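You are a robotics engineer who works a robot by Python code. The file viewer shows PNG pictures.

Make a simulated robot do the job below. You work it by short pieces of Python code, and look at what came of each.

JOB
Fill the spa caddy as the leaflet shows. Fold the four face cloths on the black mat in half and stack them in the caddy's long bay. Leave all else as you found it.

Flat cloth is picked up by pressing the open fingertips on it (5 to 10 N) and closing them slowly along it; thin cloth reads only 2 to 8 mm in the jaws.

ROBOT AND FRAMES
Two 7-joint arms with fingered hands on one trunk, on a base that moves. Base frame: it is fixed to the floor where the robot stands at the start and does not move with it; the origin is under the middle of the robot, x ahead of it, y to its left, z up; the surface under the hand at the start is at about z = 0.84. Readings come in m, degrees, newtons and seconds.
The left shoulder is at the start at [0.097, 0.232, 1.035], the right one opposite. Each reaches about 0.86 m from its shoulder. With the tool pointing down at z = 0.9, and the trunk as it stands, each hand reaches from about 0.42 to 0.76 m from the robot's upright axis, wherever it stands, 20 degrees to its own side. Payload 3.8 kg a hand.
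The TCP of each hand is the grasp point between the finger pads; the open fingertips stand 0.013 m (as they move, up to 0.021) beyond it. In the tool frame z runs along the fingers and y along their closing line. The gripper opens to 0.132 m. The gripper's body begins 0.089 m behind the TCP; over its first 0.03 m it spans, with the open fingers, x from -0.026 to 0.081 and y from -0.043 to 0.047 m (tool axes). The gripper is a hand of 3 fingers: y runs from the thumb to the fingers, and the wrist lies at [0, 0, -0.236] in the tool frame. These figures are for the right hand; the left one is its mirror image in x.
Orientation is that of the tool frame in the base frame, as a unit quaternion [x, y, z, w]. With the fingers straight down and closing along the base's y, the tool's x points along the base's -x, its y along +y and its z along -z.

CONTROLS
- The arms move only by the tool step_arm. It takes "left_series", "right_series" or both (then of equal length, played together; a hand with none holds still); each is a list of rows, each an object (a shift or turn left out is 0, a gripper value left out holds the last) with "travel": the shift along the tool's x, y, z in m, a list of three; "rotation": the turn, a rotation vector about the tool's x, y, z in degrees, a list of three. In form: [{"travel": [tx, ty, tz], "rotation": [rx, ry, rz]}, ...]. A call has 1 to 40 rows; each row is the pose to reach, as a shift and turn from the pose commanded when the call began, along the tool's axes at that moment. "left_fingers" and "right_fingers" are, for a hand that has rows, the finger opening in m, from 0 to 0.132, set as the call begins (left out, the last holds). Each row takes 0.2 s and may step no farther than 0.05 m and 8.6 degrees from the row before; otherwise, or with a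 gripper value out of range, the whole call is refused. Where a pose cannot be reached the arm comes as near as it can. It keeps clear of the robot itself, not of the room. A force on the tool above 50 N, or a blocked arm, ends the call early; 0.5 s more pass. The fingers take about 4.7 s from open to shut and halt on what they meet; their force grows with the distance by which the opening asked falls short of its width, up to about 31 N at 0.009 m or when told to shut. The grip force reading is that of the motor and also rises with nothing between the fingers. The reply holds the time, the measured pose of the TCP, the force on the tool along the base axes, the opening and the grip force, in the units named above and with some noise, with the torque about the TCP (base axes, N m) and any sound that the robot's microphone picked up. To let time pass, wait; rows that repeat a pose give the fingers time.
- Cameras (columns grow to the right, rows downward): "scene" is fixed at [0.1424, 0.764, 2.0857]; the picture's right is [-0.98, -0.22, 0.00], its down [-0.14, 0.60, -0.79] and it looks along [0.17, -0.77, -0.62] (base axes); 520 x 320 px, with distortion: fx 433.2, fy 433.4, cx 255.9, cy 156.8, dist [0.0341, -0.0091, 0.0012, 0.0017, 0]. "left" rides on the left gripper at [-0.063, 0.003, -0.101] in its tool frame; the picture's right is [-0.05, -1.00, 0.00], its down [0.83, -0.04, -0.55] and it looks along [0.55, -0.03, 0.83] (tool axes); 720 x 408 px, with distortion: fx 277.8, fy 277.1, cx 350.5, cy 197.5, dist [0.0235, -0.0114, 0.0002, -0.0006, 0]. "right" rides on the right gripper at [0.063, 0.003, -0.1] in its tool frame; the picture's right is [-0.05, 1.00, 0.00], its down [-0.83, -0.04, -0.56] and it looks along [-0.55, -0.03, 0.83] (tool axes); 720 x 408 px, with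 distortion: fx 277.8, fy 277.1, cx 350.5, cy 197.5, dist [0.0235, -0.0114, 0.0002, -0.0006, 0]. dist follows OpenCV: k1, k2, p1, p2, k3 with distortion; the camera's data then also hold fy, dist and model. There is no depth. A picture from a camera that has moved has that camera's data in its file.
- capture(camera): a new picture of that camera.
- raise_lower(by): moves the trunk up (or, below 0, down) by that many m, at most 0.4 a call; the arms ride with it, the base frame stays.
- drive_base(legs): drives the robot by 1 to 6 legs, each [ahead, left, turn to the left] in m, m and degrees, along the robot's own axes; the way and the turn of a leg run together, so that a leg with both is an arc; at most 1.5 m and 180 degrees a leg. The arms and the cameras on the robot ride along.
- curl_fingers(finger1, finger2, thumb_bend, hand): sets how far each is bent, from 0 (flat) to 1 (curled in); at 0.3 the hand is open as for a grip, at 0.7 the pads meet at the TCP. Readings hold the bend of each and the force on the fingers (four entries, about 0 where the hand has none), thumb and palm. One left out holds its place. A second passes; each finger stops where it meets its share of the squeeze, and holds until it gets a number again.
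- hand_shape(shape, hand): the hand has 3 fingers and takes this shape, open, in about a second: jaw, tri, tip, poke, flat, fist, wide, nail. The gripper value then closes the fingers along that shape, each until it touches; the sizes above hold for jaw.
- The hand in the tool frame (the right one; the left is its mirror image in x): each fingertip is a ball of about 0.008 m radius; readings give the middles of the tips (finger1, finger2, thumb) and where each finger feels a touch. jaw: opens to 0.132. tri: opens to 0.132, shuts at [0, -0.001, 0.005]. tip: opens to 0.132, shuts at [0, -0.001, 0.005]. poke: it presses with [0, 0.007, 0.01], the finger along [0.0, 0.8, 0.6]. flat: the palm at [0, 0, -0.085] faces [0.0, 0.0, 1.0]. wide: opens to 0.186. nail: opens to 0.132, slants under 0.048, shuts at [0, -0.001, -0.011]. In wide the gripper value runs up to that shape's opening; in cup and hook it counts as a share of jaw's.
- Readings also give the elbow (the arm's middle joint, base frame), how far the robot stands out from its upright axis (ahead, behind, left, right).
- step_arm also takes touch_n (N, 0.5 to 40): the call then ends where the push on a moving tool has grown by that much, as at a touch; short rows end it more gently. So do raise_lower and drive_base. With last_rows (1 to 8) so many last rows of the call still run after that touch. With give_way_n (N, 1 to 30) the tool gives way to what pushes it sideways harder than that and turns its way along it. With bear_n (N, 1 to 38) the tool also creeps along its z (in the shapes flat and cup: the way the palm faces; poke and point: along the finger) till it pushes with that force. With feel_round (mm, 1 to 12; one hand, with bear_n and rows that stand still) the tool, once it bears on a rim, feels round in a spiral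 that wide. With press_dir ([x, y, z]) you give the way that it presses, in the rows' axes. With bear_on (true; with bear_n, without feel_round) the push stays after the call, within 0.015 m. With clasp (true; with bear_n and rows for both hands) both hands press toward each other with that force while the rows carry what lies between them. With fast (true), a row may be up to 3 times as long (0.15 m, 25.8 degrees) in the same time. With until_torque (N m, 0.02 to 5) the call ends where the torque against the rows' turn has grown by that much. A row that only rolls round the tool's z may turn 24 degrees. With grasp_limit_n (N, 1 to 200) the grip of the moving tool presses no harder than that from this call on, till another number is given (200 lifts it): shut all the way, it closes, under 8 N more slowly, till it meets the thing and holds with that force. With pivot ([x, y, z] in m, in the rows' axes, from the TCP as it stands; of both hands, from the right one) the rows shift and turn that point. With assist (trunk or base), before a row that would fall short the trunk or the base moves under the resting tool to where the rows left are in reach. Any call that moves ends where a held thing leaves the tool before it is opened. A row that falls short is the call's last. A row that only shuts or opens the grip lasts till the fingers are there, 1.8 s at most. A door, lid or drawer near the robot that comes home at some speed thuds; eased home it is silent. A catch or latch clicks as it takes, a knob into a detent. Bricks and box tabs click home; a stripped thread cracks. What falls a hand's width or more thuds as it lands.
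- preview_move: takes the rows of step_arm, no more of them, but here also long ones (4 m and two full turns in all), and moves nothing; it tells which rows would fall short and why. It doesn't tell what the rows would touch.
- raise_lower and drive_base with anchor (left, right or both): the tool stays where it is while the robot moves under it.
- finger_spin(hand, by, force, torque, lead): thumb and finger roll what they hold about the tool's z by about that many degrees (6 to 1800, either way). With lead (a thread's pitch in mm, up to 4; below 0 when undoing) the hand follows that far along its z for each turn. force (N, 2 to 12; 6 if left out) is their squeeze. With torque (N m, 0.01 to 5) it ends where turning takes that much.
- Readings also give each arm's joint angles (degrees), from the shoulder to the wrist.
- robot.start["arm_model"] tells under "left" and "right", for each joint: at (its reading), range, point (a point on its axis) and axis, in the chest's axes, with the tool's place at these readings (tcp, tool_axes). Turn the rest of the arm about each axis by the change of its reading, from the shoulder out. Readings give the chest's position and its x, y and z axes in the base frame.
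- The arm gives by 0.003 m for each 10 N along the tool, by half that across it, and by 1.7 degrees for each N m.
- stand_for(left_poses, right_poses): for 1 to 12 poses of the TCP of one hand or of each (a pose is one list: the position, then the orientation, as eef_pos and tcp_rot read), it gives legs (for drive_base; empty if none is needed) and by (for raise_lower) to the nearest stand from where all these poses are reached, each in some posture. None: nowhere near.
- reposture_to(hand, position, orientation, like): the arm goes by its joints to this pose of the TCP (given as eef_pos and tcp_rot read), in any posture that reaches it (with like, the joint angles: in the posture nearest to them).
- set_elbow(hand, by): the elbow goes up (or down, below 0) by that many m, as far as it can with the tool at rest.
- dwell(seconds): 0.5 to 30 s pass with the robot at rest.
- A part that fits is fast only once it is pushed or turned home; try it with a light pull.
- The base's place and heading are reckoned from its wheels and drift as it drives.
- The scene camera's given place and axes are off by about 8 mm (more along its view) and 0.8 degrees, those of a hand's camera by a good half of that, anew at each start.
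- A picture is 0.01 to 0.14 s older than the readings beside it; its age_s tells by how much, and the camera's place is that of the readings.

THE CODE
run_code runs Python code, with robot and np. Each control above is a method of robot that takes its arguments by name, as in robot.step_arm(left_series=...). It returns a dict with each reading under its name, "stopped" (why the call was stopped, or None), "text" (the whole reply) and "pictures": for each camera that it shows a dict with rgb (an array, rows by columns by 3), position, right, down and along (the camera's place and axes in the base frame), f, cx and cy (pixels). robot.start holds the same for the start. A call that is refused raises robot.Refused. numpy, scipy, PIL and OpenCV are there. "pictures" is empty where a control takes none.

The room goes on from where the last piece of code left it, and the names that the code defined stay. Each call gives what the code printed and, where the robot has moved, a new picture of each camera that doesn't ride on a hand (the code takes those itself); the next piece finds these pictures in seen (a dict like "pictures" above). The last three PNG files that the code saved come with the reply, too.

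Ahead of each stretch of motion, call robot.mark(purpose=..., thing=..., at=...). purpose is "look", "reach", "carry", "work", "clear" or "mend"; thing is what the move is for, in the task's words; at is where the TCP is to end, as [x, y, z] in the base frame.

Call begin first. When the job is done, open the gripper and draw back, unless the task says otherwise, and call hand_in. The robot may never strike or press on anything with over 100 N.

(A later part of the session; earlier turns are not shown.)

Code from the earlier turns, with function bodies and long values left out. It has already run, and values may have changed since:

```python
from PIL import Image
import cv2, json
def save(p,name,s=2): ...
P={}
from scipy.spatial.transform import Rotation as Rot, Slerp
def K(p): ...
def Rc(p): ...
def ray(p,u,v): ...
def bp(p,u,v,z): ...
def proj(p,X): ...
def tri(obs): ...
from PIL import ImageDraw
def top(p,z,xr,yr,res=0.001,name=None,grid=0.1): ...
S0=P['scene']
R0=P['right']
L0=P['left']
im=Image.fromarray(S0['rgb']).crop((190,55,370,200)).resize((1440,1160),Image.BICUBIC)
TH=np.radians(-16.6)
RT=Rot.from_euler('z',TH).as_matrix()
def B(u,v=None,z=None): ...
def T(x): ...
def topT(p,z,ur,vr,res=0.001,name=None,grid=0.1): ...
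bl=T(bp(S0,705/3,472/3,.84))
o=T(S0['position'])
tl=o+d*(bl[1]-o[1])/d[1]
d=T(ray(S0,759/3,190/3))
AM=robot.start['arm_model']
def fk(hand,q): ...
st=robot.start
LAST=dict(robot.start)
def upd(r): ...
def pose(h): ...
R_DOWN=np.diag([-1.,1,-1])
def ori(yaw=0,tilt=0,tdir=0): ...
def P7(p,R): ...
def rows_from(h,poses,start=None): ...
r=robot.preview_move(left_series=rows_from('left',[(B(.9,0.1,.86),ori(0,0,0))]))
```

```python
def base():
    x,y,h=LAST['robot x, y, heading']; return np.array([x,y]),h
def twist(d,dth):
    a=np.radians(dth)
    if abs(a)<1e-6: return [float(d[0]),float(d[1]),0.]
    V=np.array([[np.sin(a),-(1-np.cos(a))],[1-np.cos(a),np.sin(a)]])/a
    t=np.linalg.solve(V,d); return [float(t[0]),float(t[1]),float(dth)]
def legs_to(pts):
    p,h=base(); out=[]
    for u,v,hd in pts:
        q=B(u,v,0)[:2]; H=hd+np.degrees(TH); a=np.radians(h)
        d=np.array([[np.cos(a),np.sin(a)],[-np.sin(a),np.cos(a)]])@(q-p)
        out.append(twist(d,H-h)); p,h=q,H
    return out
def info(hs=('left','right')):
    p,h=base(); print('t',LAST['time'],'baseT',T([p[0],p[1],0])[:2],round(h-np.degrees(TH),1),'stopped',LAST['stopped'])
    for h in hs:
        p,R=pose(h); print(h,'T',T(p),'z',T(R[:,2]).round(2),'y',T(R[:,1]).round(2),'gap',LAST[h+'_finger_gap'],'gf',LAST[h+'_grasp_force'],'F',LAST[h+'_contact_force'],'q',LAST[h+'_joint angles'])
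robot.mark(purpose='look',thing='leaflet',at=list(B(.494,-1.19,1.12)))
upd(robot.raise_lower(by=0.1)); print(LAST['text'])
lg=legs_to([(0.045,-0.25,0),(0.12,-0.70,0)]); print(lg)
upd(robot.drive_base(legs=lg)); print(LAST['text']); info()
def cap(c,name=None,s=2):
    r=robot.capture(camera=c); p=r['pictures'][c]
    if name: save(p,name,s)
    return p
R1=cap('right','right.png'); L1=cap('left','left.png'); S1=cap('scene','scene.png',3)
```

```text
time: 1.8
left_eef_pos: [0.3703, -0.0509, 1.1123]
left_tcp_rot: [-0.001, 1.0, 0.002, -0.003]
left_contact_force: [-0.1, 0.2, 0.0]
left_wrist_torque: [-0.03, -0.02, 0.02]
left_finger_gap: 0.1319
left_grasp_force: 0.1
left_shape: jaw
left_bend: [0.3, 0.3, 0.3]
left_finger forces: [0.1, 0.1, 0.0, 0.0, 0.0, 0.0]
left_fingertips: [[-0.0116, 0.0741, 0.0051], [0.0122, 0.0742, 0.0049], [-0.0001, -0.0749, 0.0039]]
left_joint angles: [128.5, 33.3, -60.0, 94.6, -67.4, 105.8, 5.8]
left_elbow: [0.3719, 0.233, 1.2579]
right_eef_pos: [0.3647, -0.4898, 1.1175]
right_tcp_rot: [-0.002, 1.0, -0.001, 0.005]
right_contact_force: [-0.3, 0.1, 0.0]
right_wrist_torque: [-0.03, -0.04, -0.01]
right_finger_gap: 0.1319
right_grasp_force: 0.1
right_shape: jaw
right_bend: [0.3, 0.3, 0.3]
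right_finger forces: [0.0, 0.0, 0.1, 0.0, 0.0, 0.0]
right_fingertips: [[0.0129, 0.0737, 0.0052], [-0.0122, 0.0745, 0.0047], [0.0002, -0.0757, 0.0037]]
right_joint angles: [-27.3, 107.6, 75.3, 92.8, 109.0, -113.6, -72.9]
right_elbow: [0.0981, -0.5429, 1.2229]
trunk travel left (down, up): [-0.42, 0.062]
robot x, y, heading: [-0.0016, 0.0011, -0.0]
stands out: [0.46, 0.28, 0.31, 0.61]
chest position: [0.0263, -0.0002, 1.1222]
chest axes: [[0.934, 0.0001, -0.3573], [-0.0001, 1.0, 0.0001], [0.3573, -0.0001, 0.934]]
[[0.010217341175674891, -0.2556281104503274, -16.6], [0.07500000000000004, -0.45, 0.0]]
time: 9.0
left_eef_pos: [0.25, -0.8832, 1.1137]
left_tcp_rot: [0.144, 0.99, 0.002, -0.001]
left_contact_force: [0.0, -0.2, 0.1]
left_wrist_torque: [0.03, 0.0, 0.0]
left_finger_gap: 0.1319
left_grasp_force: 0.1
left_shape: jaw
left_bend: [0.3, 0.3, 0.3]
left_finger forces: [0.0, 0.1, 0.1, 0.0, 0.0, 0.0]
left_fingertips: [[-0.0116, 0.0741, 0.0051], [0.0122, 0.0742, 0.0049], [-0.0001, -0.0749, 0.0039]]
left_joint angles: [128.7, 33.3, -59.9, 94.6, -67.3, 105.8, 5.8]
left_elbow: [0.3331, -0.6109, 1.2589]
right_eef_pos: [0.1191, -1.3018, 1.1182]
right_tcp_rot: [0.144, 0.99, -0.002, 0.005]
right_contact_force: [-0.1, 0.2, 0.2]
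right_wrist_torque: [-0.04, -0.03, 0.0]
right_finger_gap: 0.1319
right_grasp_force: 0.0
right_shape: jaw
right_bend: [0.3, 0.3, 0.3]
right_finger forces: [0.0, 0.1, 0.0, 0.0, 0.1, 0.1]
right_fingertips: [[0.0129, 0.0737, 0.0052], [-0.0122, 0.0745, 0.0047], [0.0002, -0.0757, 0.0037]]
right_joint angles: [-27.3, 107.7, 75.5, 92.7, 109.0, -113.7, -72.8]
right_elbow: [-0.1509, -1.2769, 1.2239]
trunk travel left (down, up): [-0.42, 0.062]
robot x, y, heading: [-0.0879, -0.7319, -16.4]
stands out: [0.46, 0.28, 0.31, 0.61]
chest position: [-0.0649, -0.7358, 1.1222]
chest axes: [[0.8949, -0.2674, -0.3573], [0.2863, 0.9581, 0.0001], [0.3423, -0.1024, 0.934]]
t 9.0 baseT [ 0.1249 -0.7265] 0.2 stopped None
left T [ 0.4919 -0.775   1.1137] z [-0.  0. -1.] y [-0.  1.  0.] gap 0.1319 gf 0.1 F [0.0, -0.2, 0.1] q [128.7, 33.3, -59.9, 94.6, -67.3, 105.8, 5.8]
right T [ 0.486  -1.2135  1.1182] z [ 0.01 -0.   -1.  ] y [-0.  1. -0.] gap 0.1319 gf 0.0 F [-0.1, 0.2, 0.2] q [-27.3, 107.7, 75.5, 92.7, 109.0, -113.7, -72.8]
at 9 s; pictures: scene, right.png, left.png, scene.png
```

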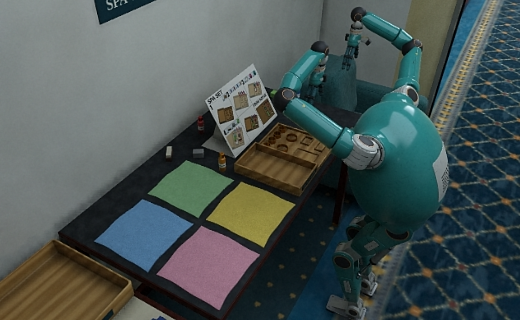

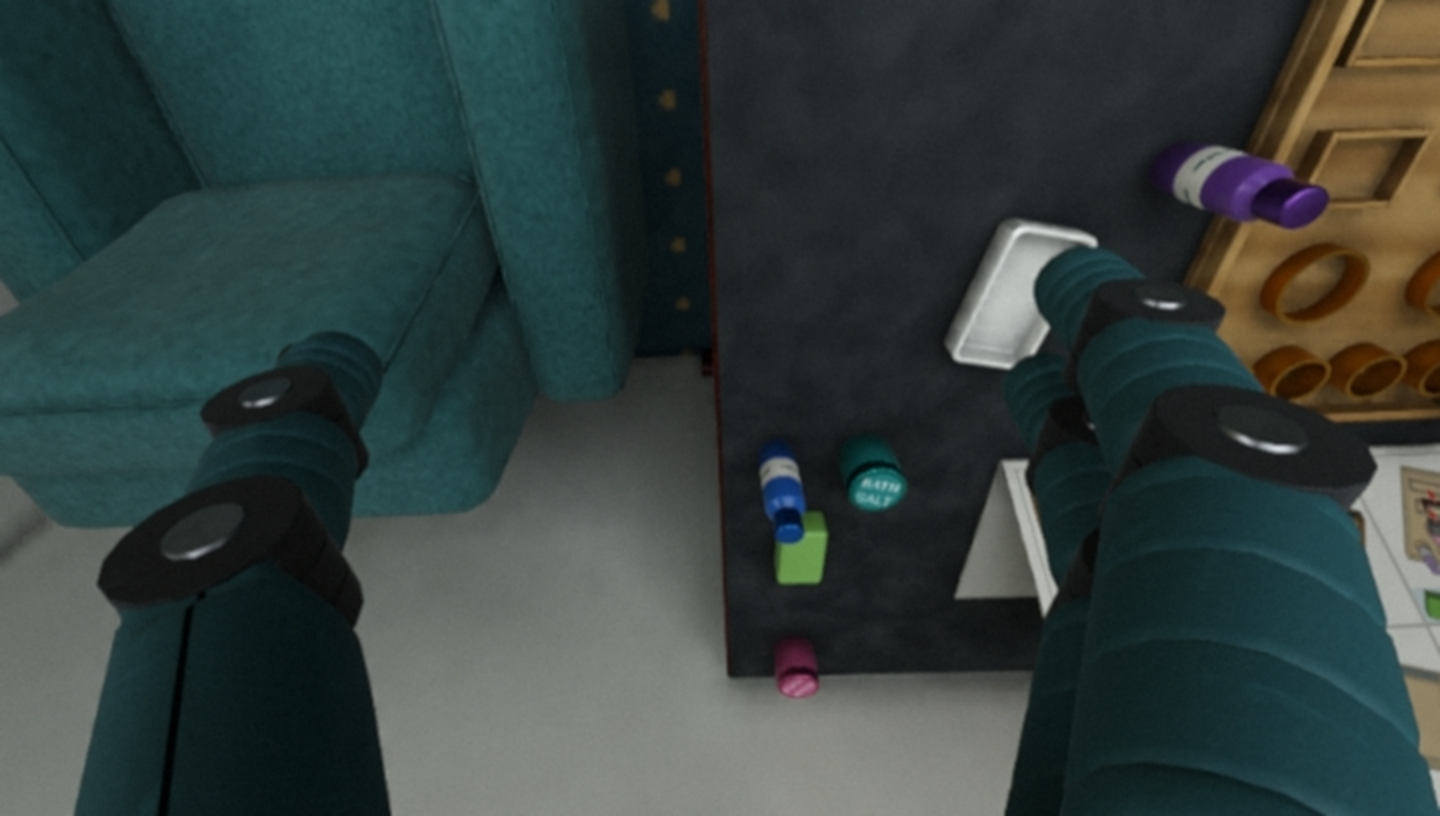

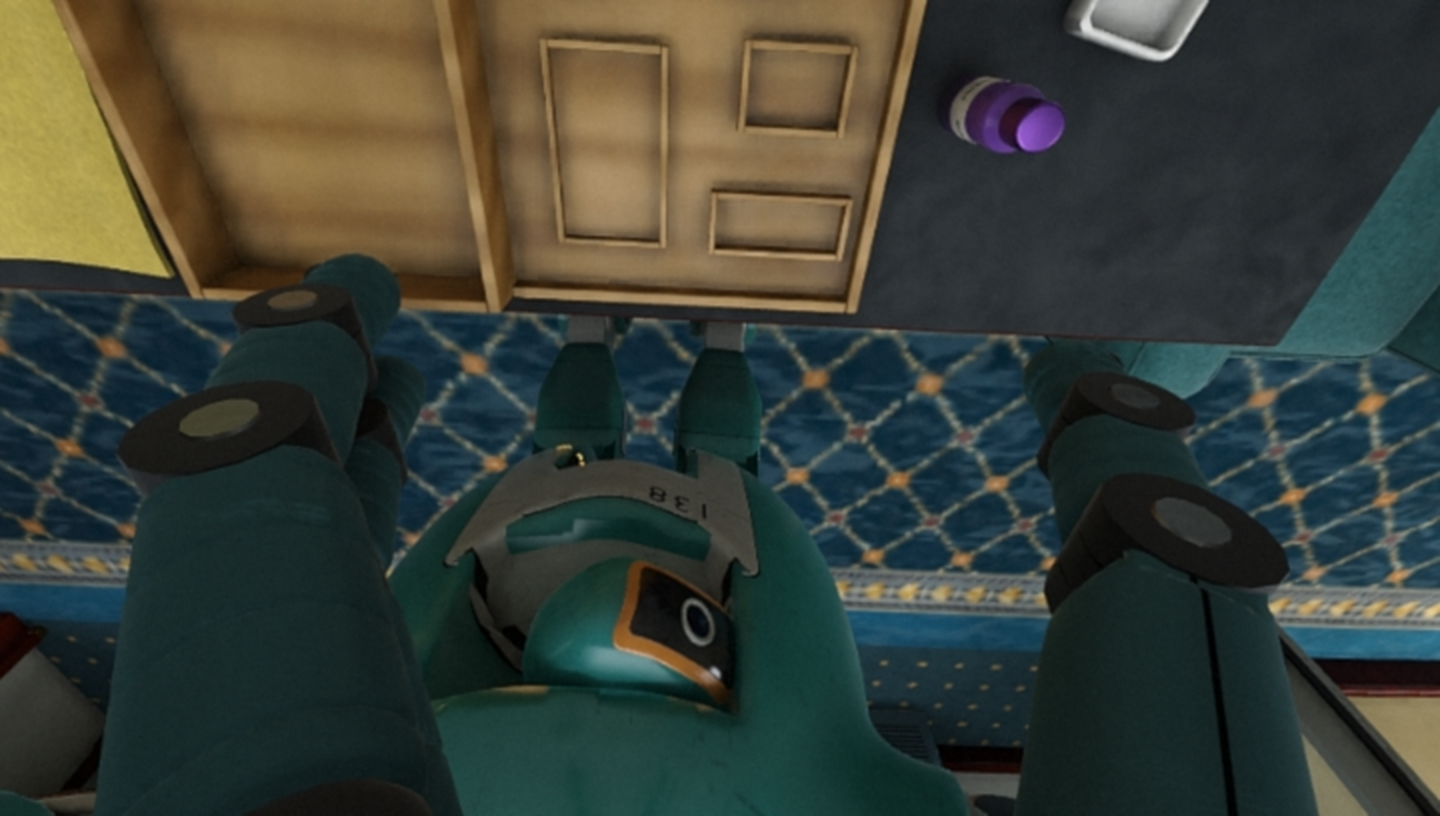

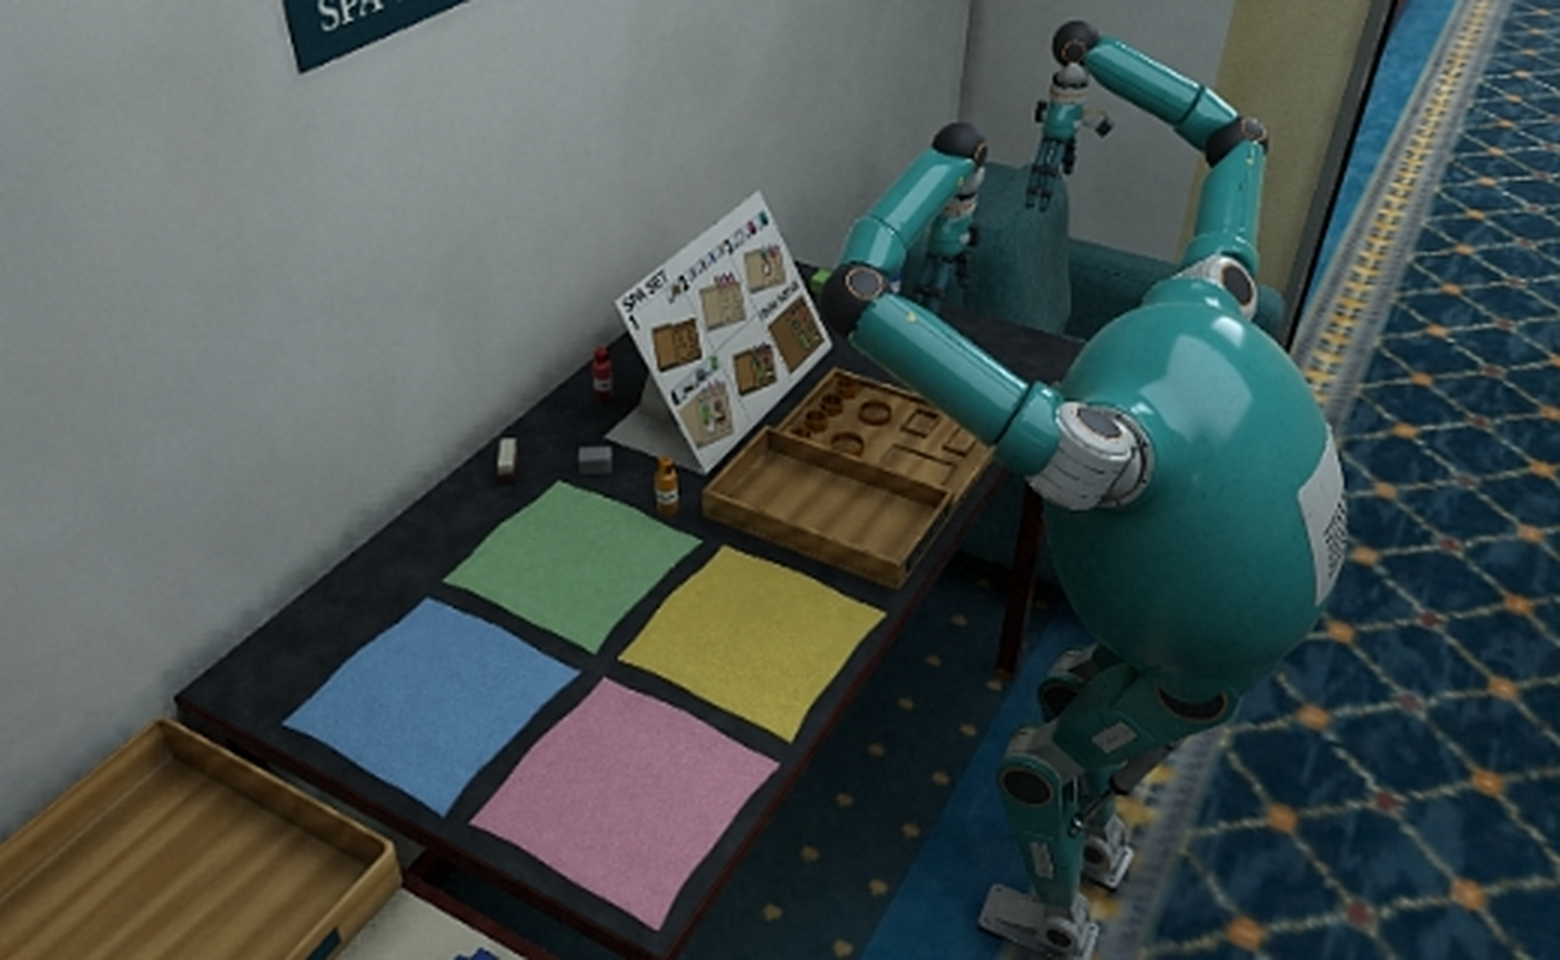

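```python
def interp(start,wps,vmax=0.04,wmax=7.0,ease=True,n=None):
    """wps: list of (p,R). smooth path (corner-rounded) sampled into rows"""
    Ps=[start[0]]+[np.array(w[0],float) for w in wps]; Rs=[start[1]]+[w[1] for w in wps]
    seg=[max(np.linalg.norm(Ps[i+1]-Ps[i])/vmax,np.degrees(Rot.from_matrix(Rs[i].T@Rs[i+1]).magnitude())/wmax,1e-3) for i in range(len(wps))]
    s=np.concatenate([[0],np.cumsum(seg)]); L=s[-1]
    N=n or int(np.ceil(L+(1.5 if ease else 0)))
    N=max(N,2)
    # trapezoid speed profile
    w=np.ones(N)
    if ease and N>=4: w[0]=0.45; w[-1]=0.35; w[-2]=0.8; w[1]=0.9
    t=np.cumsum(w)/w.sum()*L; t[-1]=L
    sl=Slerp(s,Rot.from_matrix(Rs)); Pa=np.array(Ps)
    def at(x):
        x=min(max(x,0),L); return np.array([np.interp(x,s,Pa[:,k]) for k in range(3)])
    out=[]
    for x in t:
        h=min(0.8,x,L-x)
        p=np.mean([at(x+d) for d in np.linspace(-h,h,7)],0)
        out.append((p,sl(min(x,L)).as_matrix()))
    return out
def plan(h,wps,**k): return rows_from(h,interp(pose(h),[(B(p),R) for p,R in wps],**k))
def prev(h,wps,**k):
    r=robot.preview_move(**{h+'_series':plan(h,wps,**k)}); print(r['text']); return r
def go(h,wps,fingers=None,vmax=0.04,wmax=7.0,n=None,extra=0,show=True,**kw):
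    rows=plan(h,wps,vmax=vmax,wmax=wmax,n=n); rows+= [rows[-1]]*extra
    a={h+'_series':rows}; 
    if fingers is not None: a[h+'_fingers']=fingers
    r=upd(robot.step_arm(**a,**kw))
    if show:
        info([h])
        for l in r['text'].split('\n'):
            if any(w in l for w in ['short','sound','stop','heard','touch']): print('   ',l)
    return r
def mark(p,t,at): robot.mark(purpose=p,thing=t,at=[float(x) for x in B(at)])
print(tri([(L1,1040/2,127/2),(R1,1303/2,205/2)]), T(tri([(L1,1040/2,127/2),(R1,1303/2,205/2)])[0]))
W=[((.66,-.70,1.05),ori(-18,82,-18))]
r=prev('left',W)
if 'short' not in r['text']:
    mark('look','leaflet',W[-1][0]); go('left',W)
    L2=cap('left','left.png')
```

```text
(array([ 0.2336, -1.0332,  0.94  ]), [array([-3.6,  5.6]), array([-3.7,  4.8])]) [ 0.519  -0.9234  0.94  ]
left hand would fall short: row 13, 14 (row 13: joint 5 at its end (1 is at the shoulder); short by 0.011 m and 5.0 degrees; another posture of the arm reaches the last pose; with assist the robot looks for a place from which the rows are in reach)
left fingertips at the last pose, as now bent (base frame): [[0.48, -0.802, 1.061], [0.477, -0.8, 1.037], [0.393, -0.923, 1.049]]
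at 9 s; pictures: scene
```

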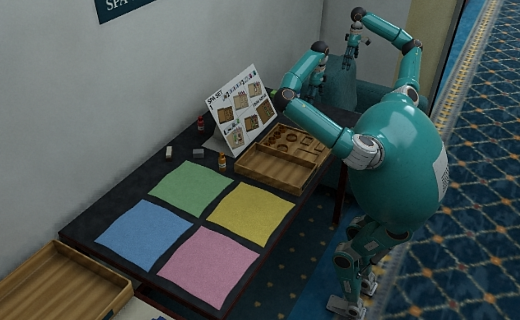

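```python
from scipy.optimize import least_squares
def chest_now(): return np.array(LAST['chest position'],float),np.array(LAST['chest axes'],float).T
def chest_at(u,v,hd,dz=0.1):
    # measured: by=0: x .0535,z 1.020,bow 31.3 ; by=.1: x .028,z 1.122,bow 20.9
    x=0.0535-0.256*dz; z=1.020+1.02*dz; b=31.3-104*dz
    Rh=RT@Rot.from_euler('z',hd,degrees=True).as_matrix()
    return B(u,v,0)+Rh@np.array([x,0,z]), Rh@Rot.from_euler('y',b,degrees=True).as_matrix()
def ik(h,p,R,q0,ch=None,reg=0.002):
    c,C=ch or chest_now(); pl=C.T@(p-c); Rl=C.T@R; rg=np.array(AM[h]['range']); q0=np.clip(q0,rg[:,0]+1.1,rg[:,1]-1.1)
    mid=rg.mean(1); half=(rg[:,1]-rg[:,0])/2
    def f(q):
        a,Rm,_,_=fk(h,q)
        return np.concatenate([(a-pl)*10,Rot.from_matrix(Rl.T@Rm).as_rotvec()*2,reg*(q-q0)/57,0.01*((q-mid)/half)**4])
    s=least_squares(f,q0,bounds=(rg[:,0]+1,rg[:,1]-1),max_nfev=60)
    a,Rm,pts,_=fk(h,s.x)
    return s.x,np.linalg.norm(a-pl),np.degrees(Rot.from_matrix(Rl.T@Rm).magnitude()),T(C@pts[3]+c)
for az,tl,p in [(-35,80,(.68,-.68,1.05)),(-30,70,(.68,-.70,1.05)),(-20,70,(.70,-.70,1.05)),(-40,85,(.68,-.66,1.05)),(-25,80,(.72,-.70,1.05))]:
    W=[(p,ori(az,tl,az))]; print(az,tl,p); prev('left',W)
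    print(ik('left',B(p),W[0][1],np.array(LAST['left_joint angles'])))
```

```text
-35 80 (0.68, -0.68, 1.05)
every row is in reach
left fingertips at the last pose, as now bent (base frame): [[0.52, -0.805, 1.061], [0.517, -0.802, 1.037], [0.401, -0.895, 1.049]]
(array([  52.5584,   37.2337,  -19.6534,  130.9004, -155.9652,   60.1225,  -60.6613]), np.float64(2.022699127044757e-05), np.float64(0.004067553875898484), array([ 0.3825, -0.3381,  0.905 ]))
-30 70 (0.68, -0.7, 1.05)
every row is in reach
left fingertips at the last pose, as now bent (base frame): [[0.511, -0.82, 1.059], [0.506, -0.814, 1.037], [0.4, -0.919, 1.048]]
(array([  79.8286,   55.7189,  -47.7477,  130.5364, -154.3259,   67.1991,  -27.2199]), np.float64(4.8763040987566745e-06), np.float64(0.002957539154221985), array([ 0.4492, -0.3023,  1.0545]))
-20 70 (0.7, -0.7, 1.05)
every row is in reach
left fingertips at the last pose, as now bent (base frame): [[0.522, -0.816, 1.059], [0.515, -0.811, 1.037], [0.429, -0.933, 1.049]]
(array([ 105.0478,   58.6948,  -76.8414,  127.7688, -158.4453,   71.2105,   -0.3115]), np.float64(4.389118852244655e-06), np.float64(0.00319742017522734), array([ 0.4731, -0.327 ,  1.1609]))
-40 85 (0.68, -0.66, 1.05)
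every row is in reach
left fingertips at the last pose, as now bent (base frame): [[0.528, -0.791, 1.061], [0.527, -0.789, 1.037], [0.403, -0.871, 1.05]]
(array([  44.1494,   29.0556,   -7.5996,  128.8565, -143.1087,   53.8015,  -82.4213]), np.float64(3.6983656427456945e-06), np.float64(0.0022691810903927804), array([ 0.3437, -0.3618,  0.8619]))
-25 80 (0.72, -0.7, 1.05)
left hand would fall short: row 13, 14 (row 13: joint 5 at its end (1 is at the shoulder); short by 0.012 m and 4.0 degrees; another posture of the arm reaches the last pose; with assist the robot looks for a place from which the rows are in reach)
left fingertips at the last pose, as now bent (base frame): [[0.544, -0.826, 1.061], [0.541, -0.823, 1.037], [0.443, -0.935, 1.049]]
(array([  63.4779,   38.1451,  -28.6969,  123.328 , -163.    ,   64.9768,  -48.632 ]), np.float64(0.005270449249132622), np.float64(4.373936601956851), array([ 0.4266, -0.3532,  0.9435]))
at 9 s; pictures: scene
```

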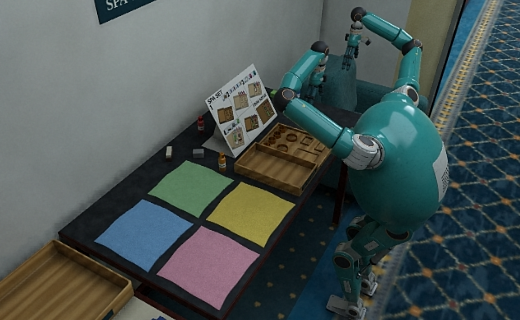

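```python
W=[((.70,-.71,1.04),ori(-30,77,-30))]
r=prev('left',W)
if 'short' not in r['text']:
    mark('look','leaflet',W[-1][0]); go('left',W); print(T(LAST['left_elbow']))
    L2=cap('left','left.png')
    def rect(p,o,a,b,w,h,name):
        X,Y=np.meshgrid(np.linspace(0,1,w),np.linspace(0,1,h))
        pts=B(o)+X.reshape(-1,1)*B(a)+Y.reshape(-1,1)*B(b)
        uv=proj(p,pts).reshape(h,w,2).astype(np.float32)
        Image.fromarray(cv2.remap(p['rgb'],uv[...,0],uv[...,1],cv2.INTER_CUBIC)).save(name)
    rect(L2,(.938,-.54,1.12),(0,-.48,0),(-.167,0,-.30),1500,1070,'leaf.png')
```

```text
left hand would fall short: row 14 (row 14: joint 5 at its end (1 is at the shoulder); short by 0.005 m and 2.0 degrees; another posture of the arm reaches the last pose; with assist the robot looks for a place from which the rows are in reach)
left fingertips at the last pose, as now bent (base frame): [[0.527, -0.835, 1.05], [0.523, -0.831, 1.027], [0.416, -0.935, 1.039]]
at 9 s; pictures: scene
```

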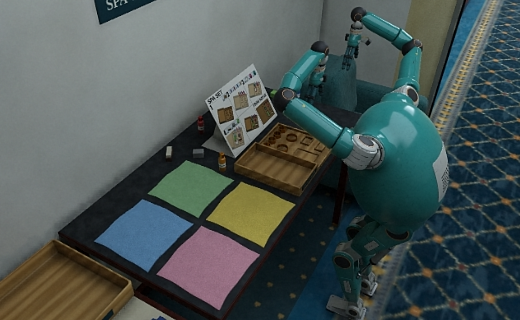

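```python
def rect(p,o,a,b,w,h,name):
    X,Y=np.meshgrid(np.linspace(0,1,w),np.linspace(0,1,h))
    pts=B(o)+X.reshape(-1,1)*B(a)+Y.reshape(-1,1)*B(b)
    uv=proj(p,pts).reshape(h,w,2).astype(np.float32)
    Image.fromarray(cv2.remap(p['rgb'],uv[...,0],uv[...,1],cv2.INTER_CUBIC)).save(name)
for W in [[((.70,-.70,1.035),ori(-32,75,-32))],[((.69,-.69,1.035),ori(-33,73,-33))]]:
    r=prev('left',W)
    if 'short' not in r['text']:
        mark('look','leaflet',W[-1][0]); go('left',W); print(T(LAST['left_elbow']))
        L2=cap('left','left.png')
        rect(L2,(.938,-.54,1.12),(0,-.48,0),(-.167,0,-.30),1500,1070,'leaf.png')
        break
```

```text
every row is in reach
left fingertips at the last pose, as now bent (base frame): [[0.532, -0.828, 1.045], [0.527, -0.823, 1.022], [0.417, -0.923, 1.034]]
t 12.4 baseT [ 0.1249 -0.7266] 0.2 stopped None
left T [ 0.6997 -0.6997  1.0351] z [ 0.82 -0.51 -0.26] y [0.53 0.85 0.  ] gap 0.1319 gf 0.0 F [-0.8, 0.3, -0.2] q [79.0, 58.6, -53.6, 127.1, -163.0, 55.4, -22.6]
[ 0.44   -0.2893  1.056 ]
at 12 s; pictures: scene, left.png, leaf.png
```

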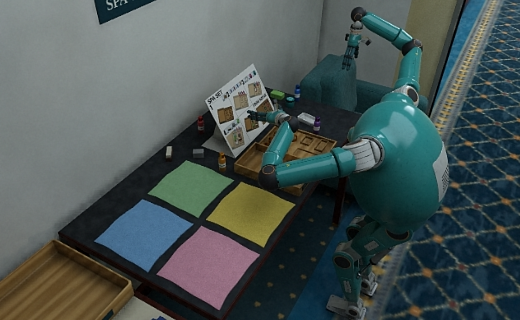

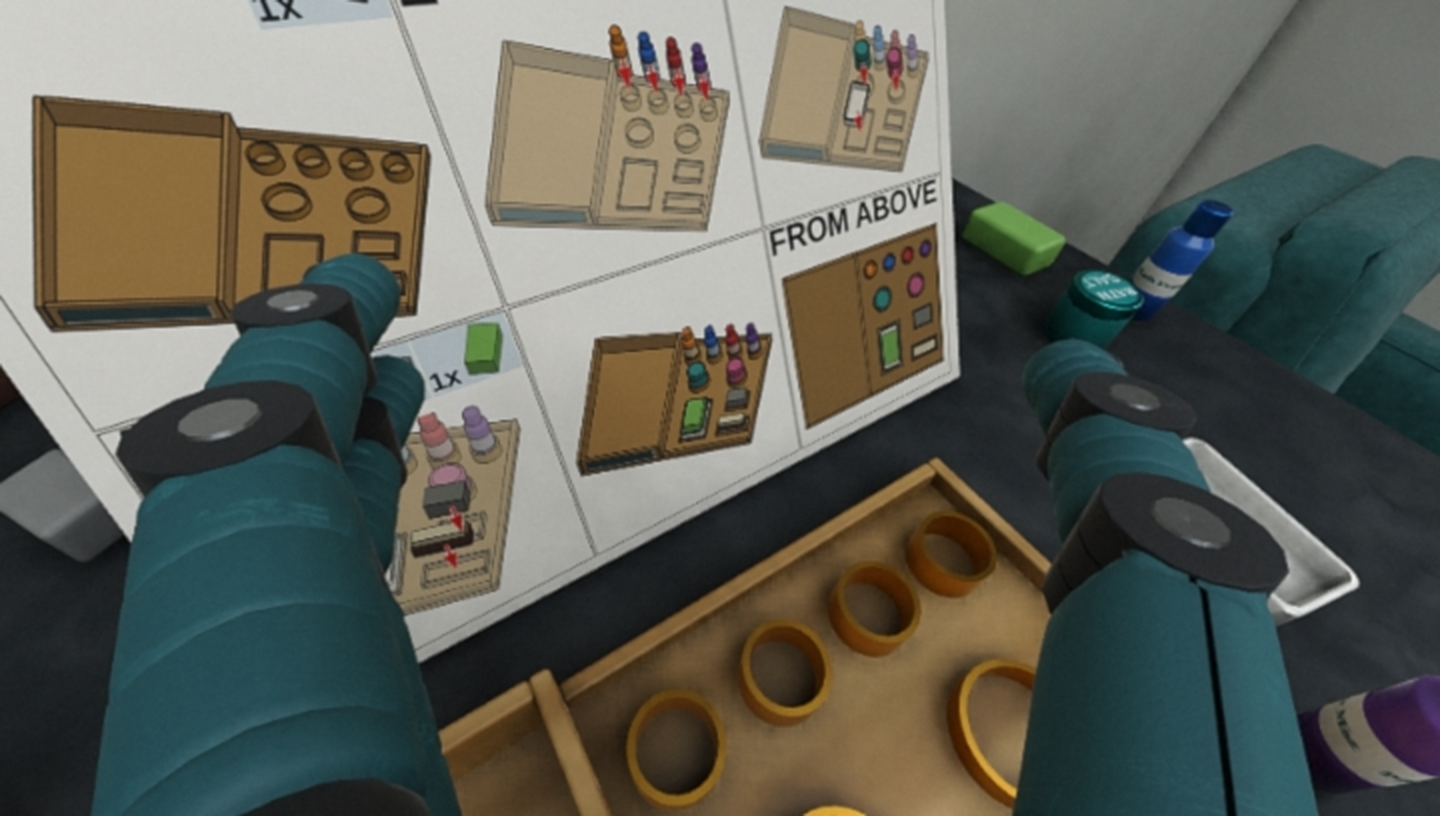

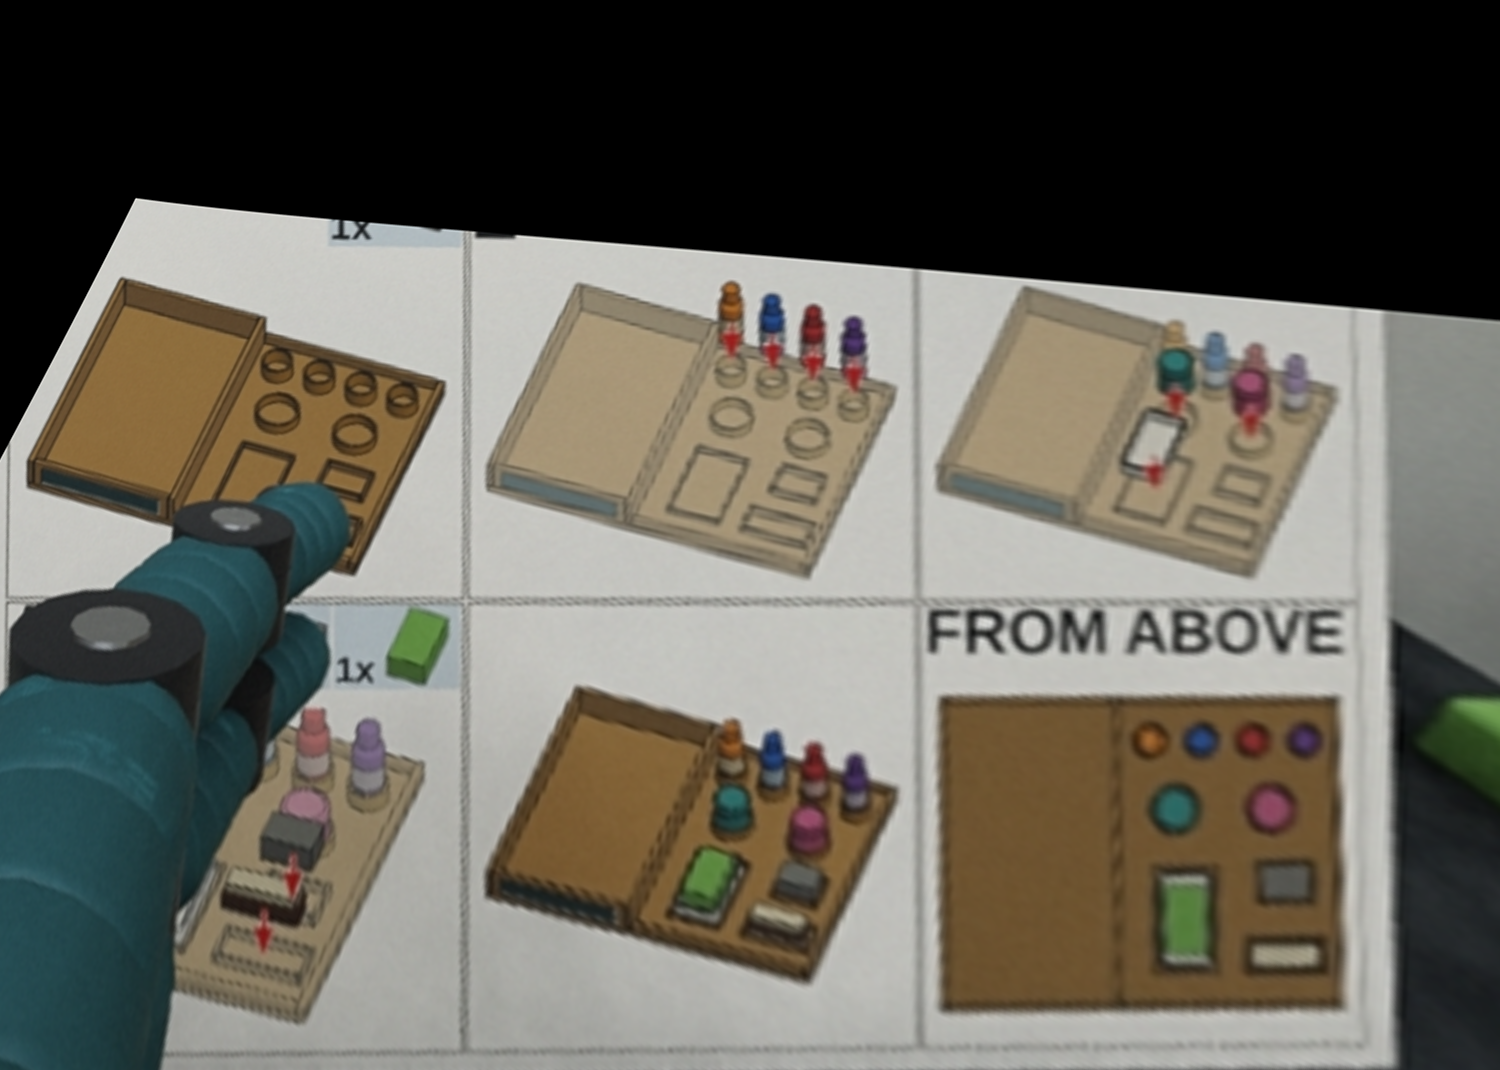

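```python
topT(L2,0.865,(0.55,0.95),(-1.25,-0.55),0.0005,'a.png',0.05)
topT(L1,0.85,(0.35,0.7),(-1.1,-0.4),0.0005,'b.png',0.05)
topT(R1,0.865,(0.4,1.2),(-1.3,-0.6),0.0007,'c.png',0.05)
```

```text
at 12 s; pictures: a.png, b.png, c.png
```

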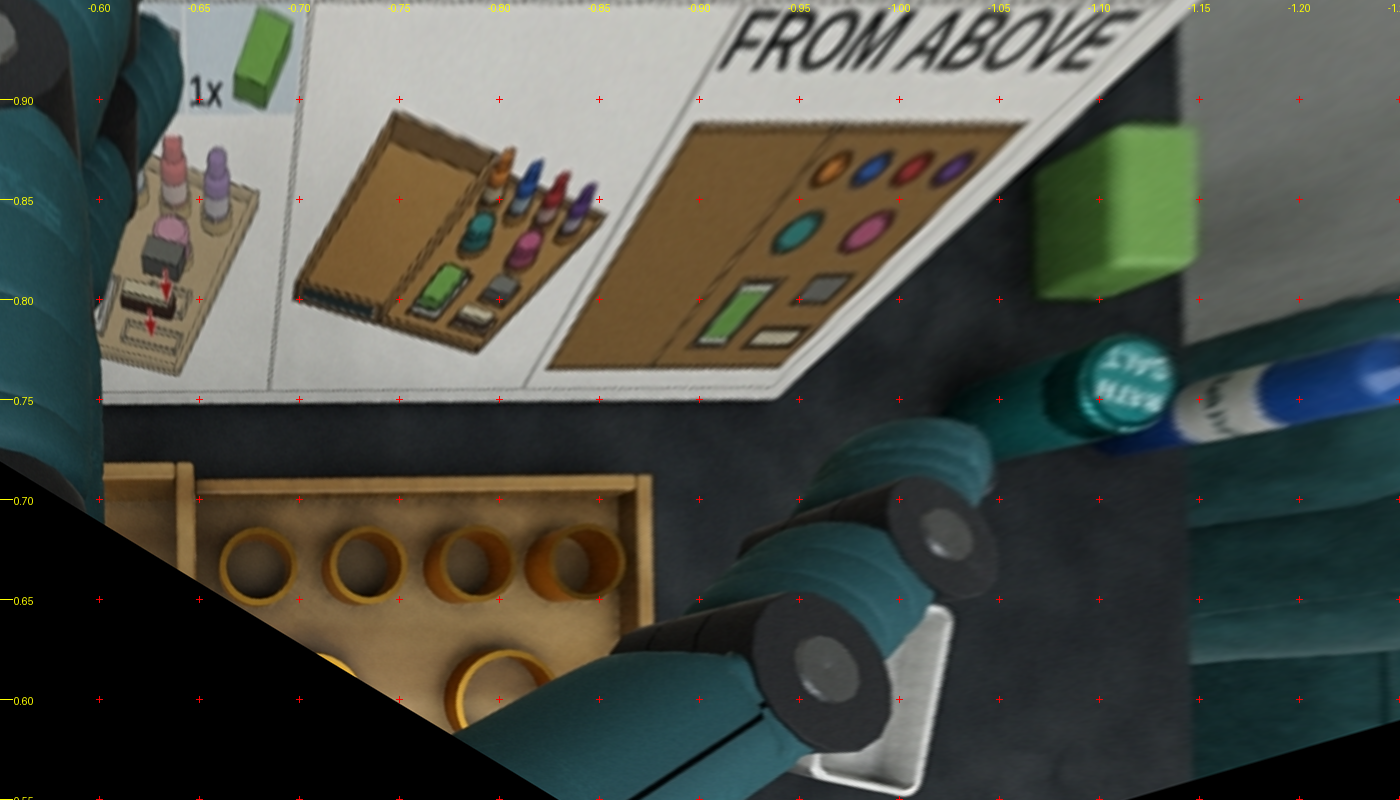

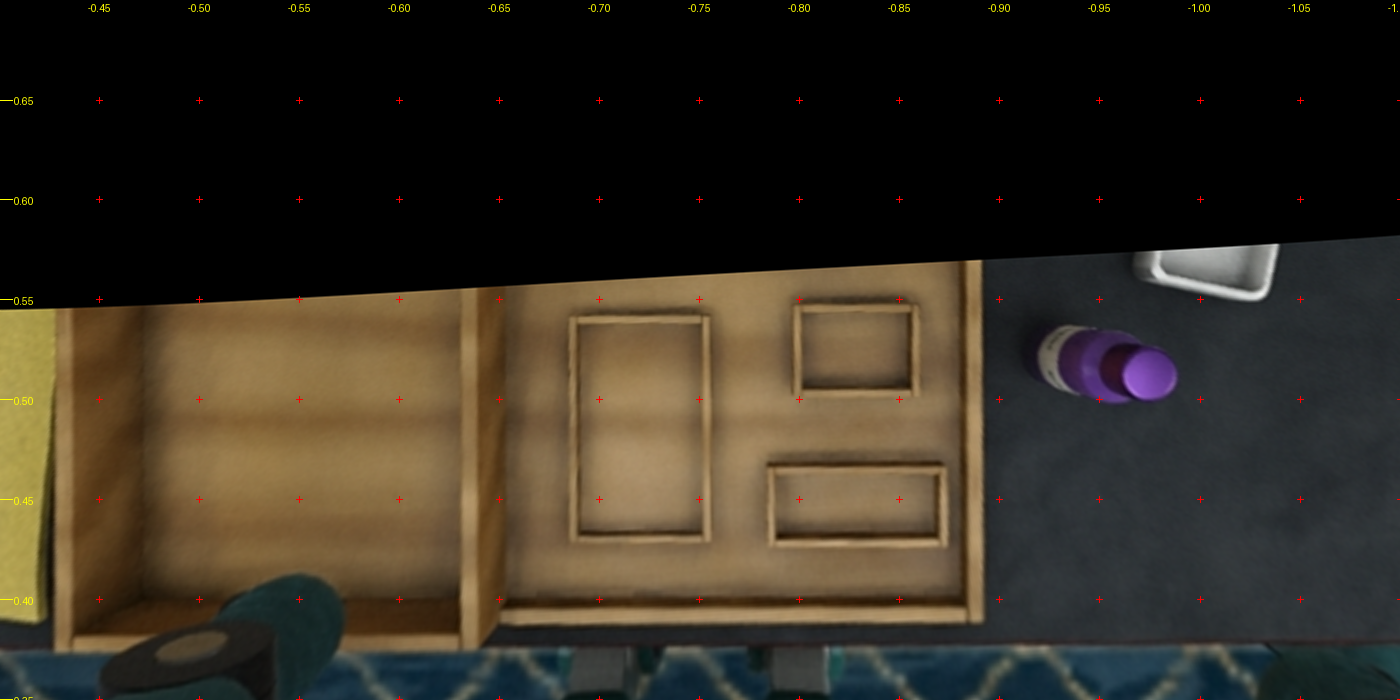

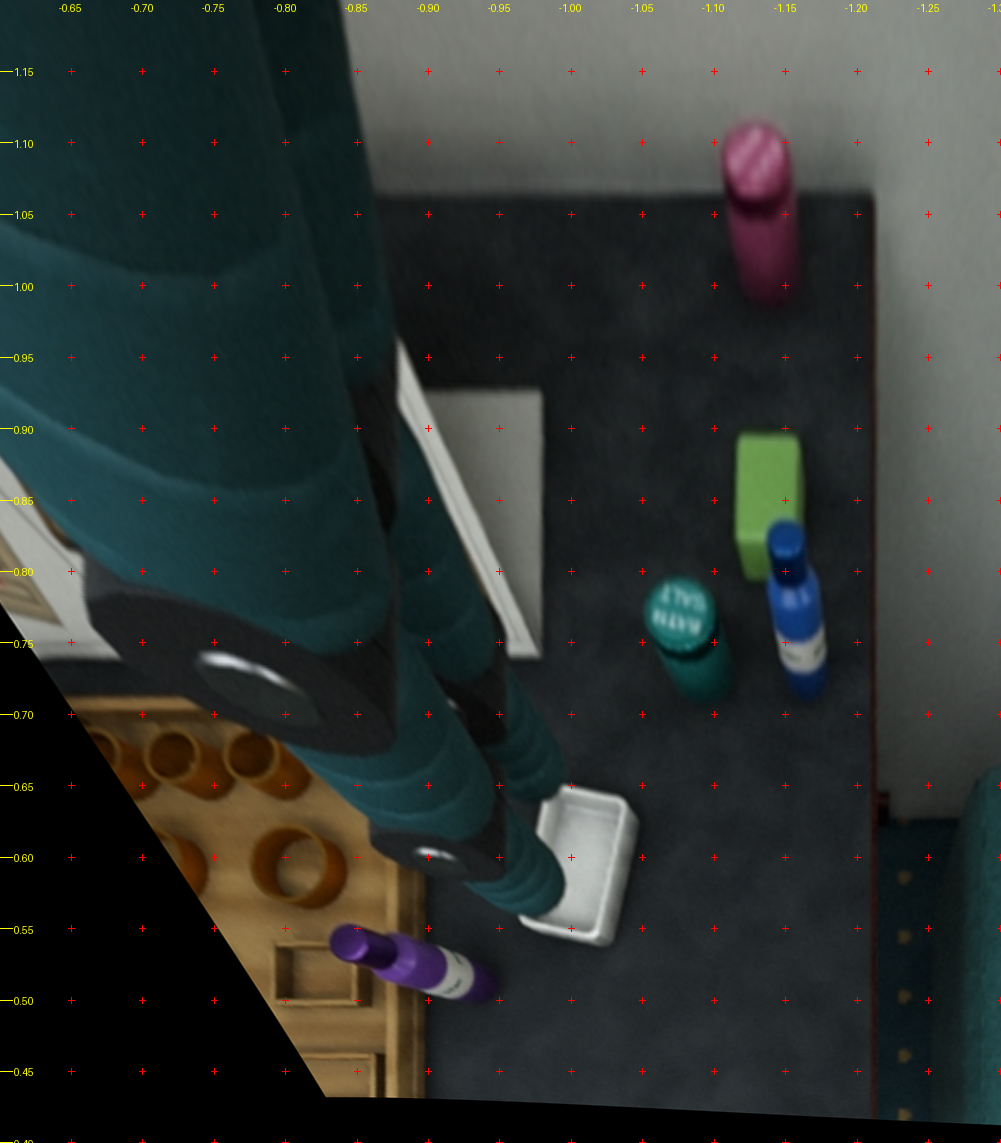

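```python
def zoom(p,box,s=6,name=None,step=10,pts=None):
    x0,y0,x1,y1=box
    a=p['rgb']
    X,Y=np.meshgrid(x0+np.arange((x1-x0)*s)/s,y0+np.arange((y1-y0)*s)/s)
    im=cv2.remap(a,X.astype(np.float32),Y.astype(np.float32),cv2.INTER_CUBIC)
    im=(255*(im/255.)**0.75).astype(np.uint8)
    I=Image.fromarray(im); d=ImageDraw.Draw(I)
    if pts is not None:
        for u,v in pts:
            c,r=(u-x0)*s,(v-y0)*s; d.ellipse([c-1.2,r-1.2,c+1.2,r+1.2],fill=(0,255,0))
    if name: I.save(name)
    return I
zoom(L2,(200,80,720,408),3,'a.png')
zoom(R1,(360,0,720,360),3,'b.png')
zoom(S1,(150,60,370,215),7,'c.png')
```

```text
at 12 s; pictures: a.png, b.png, c.png
```

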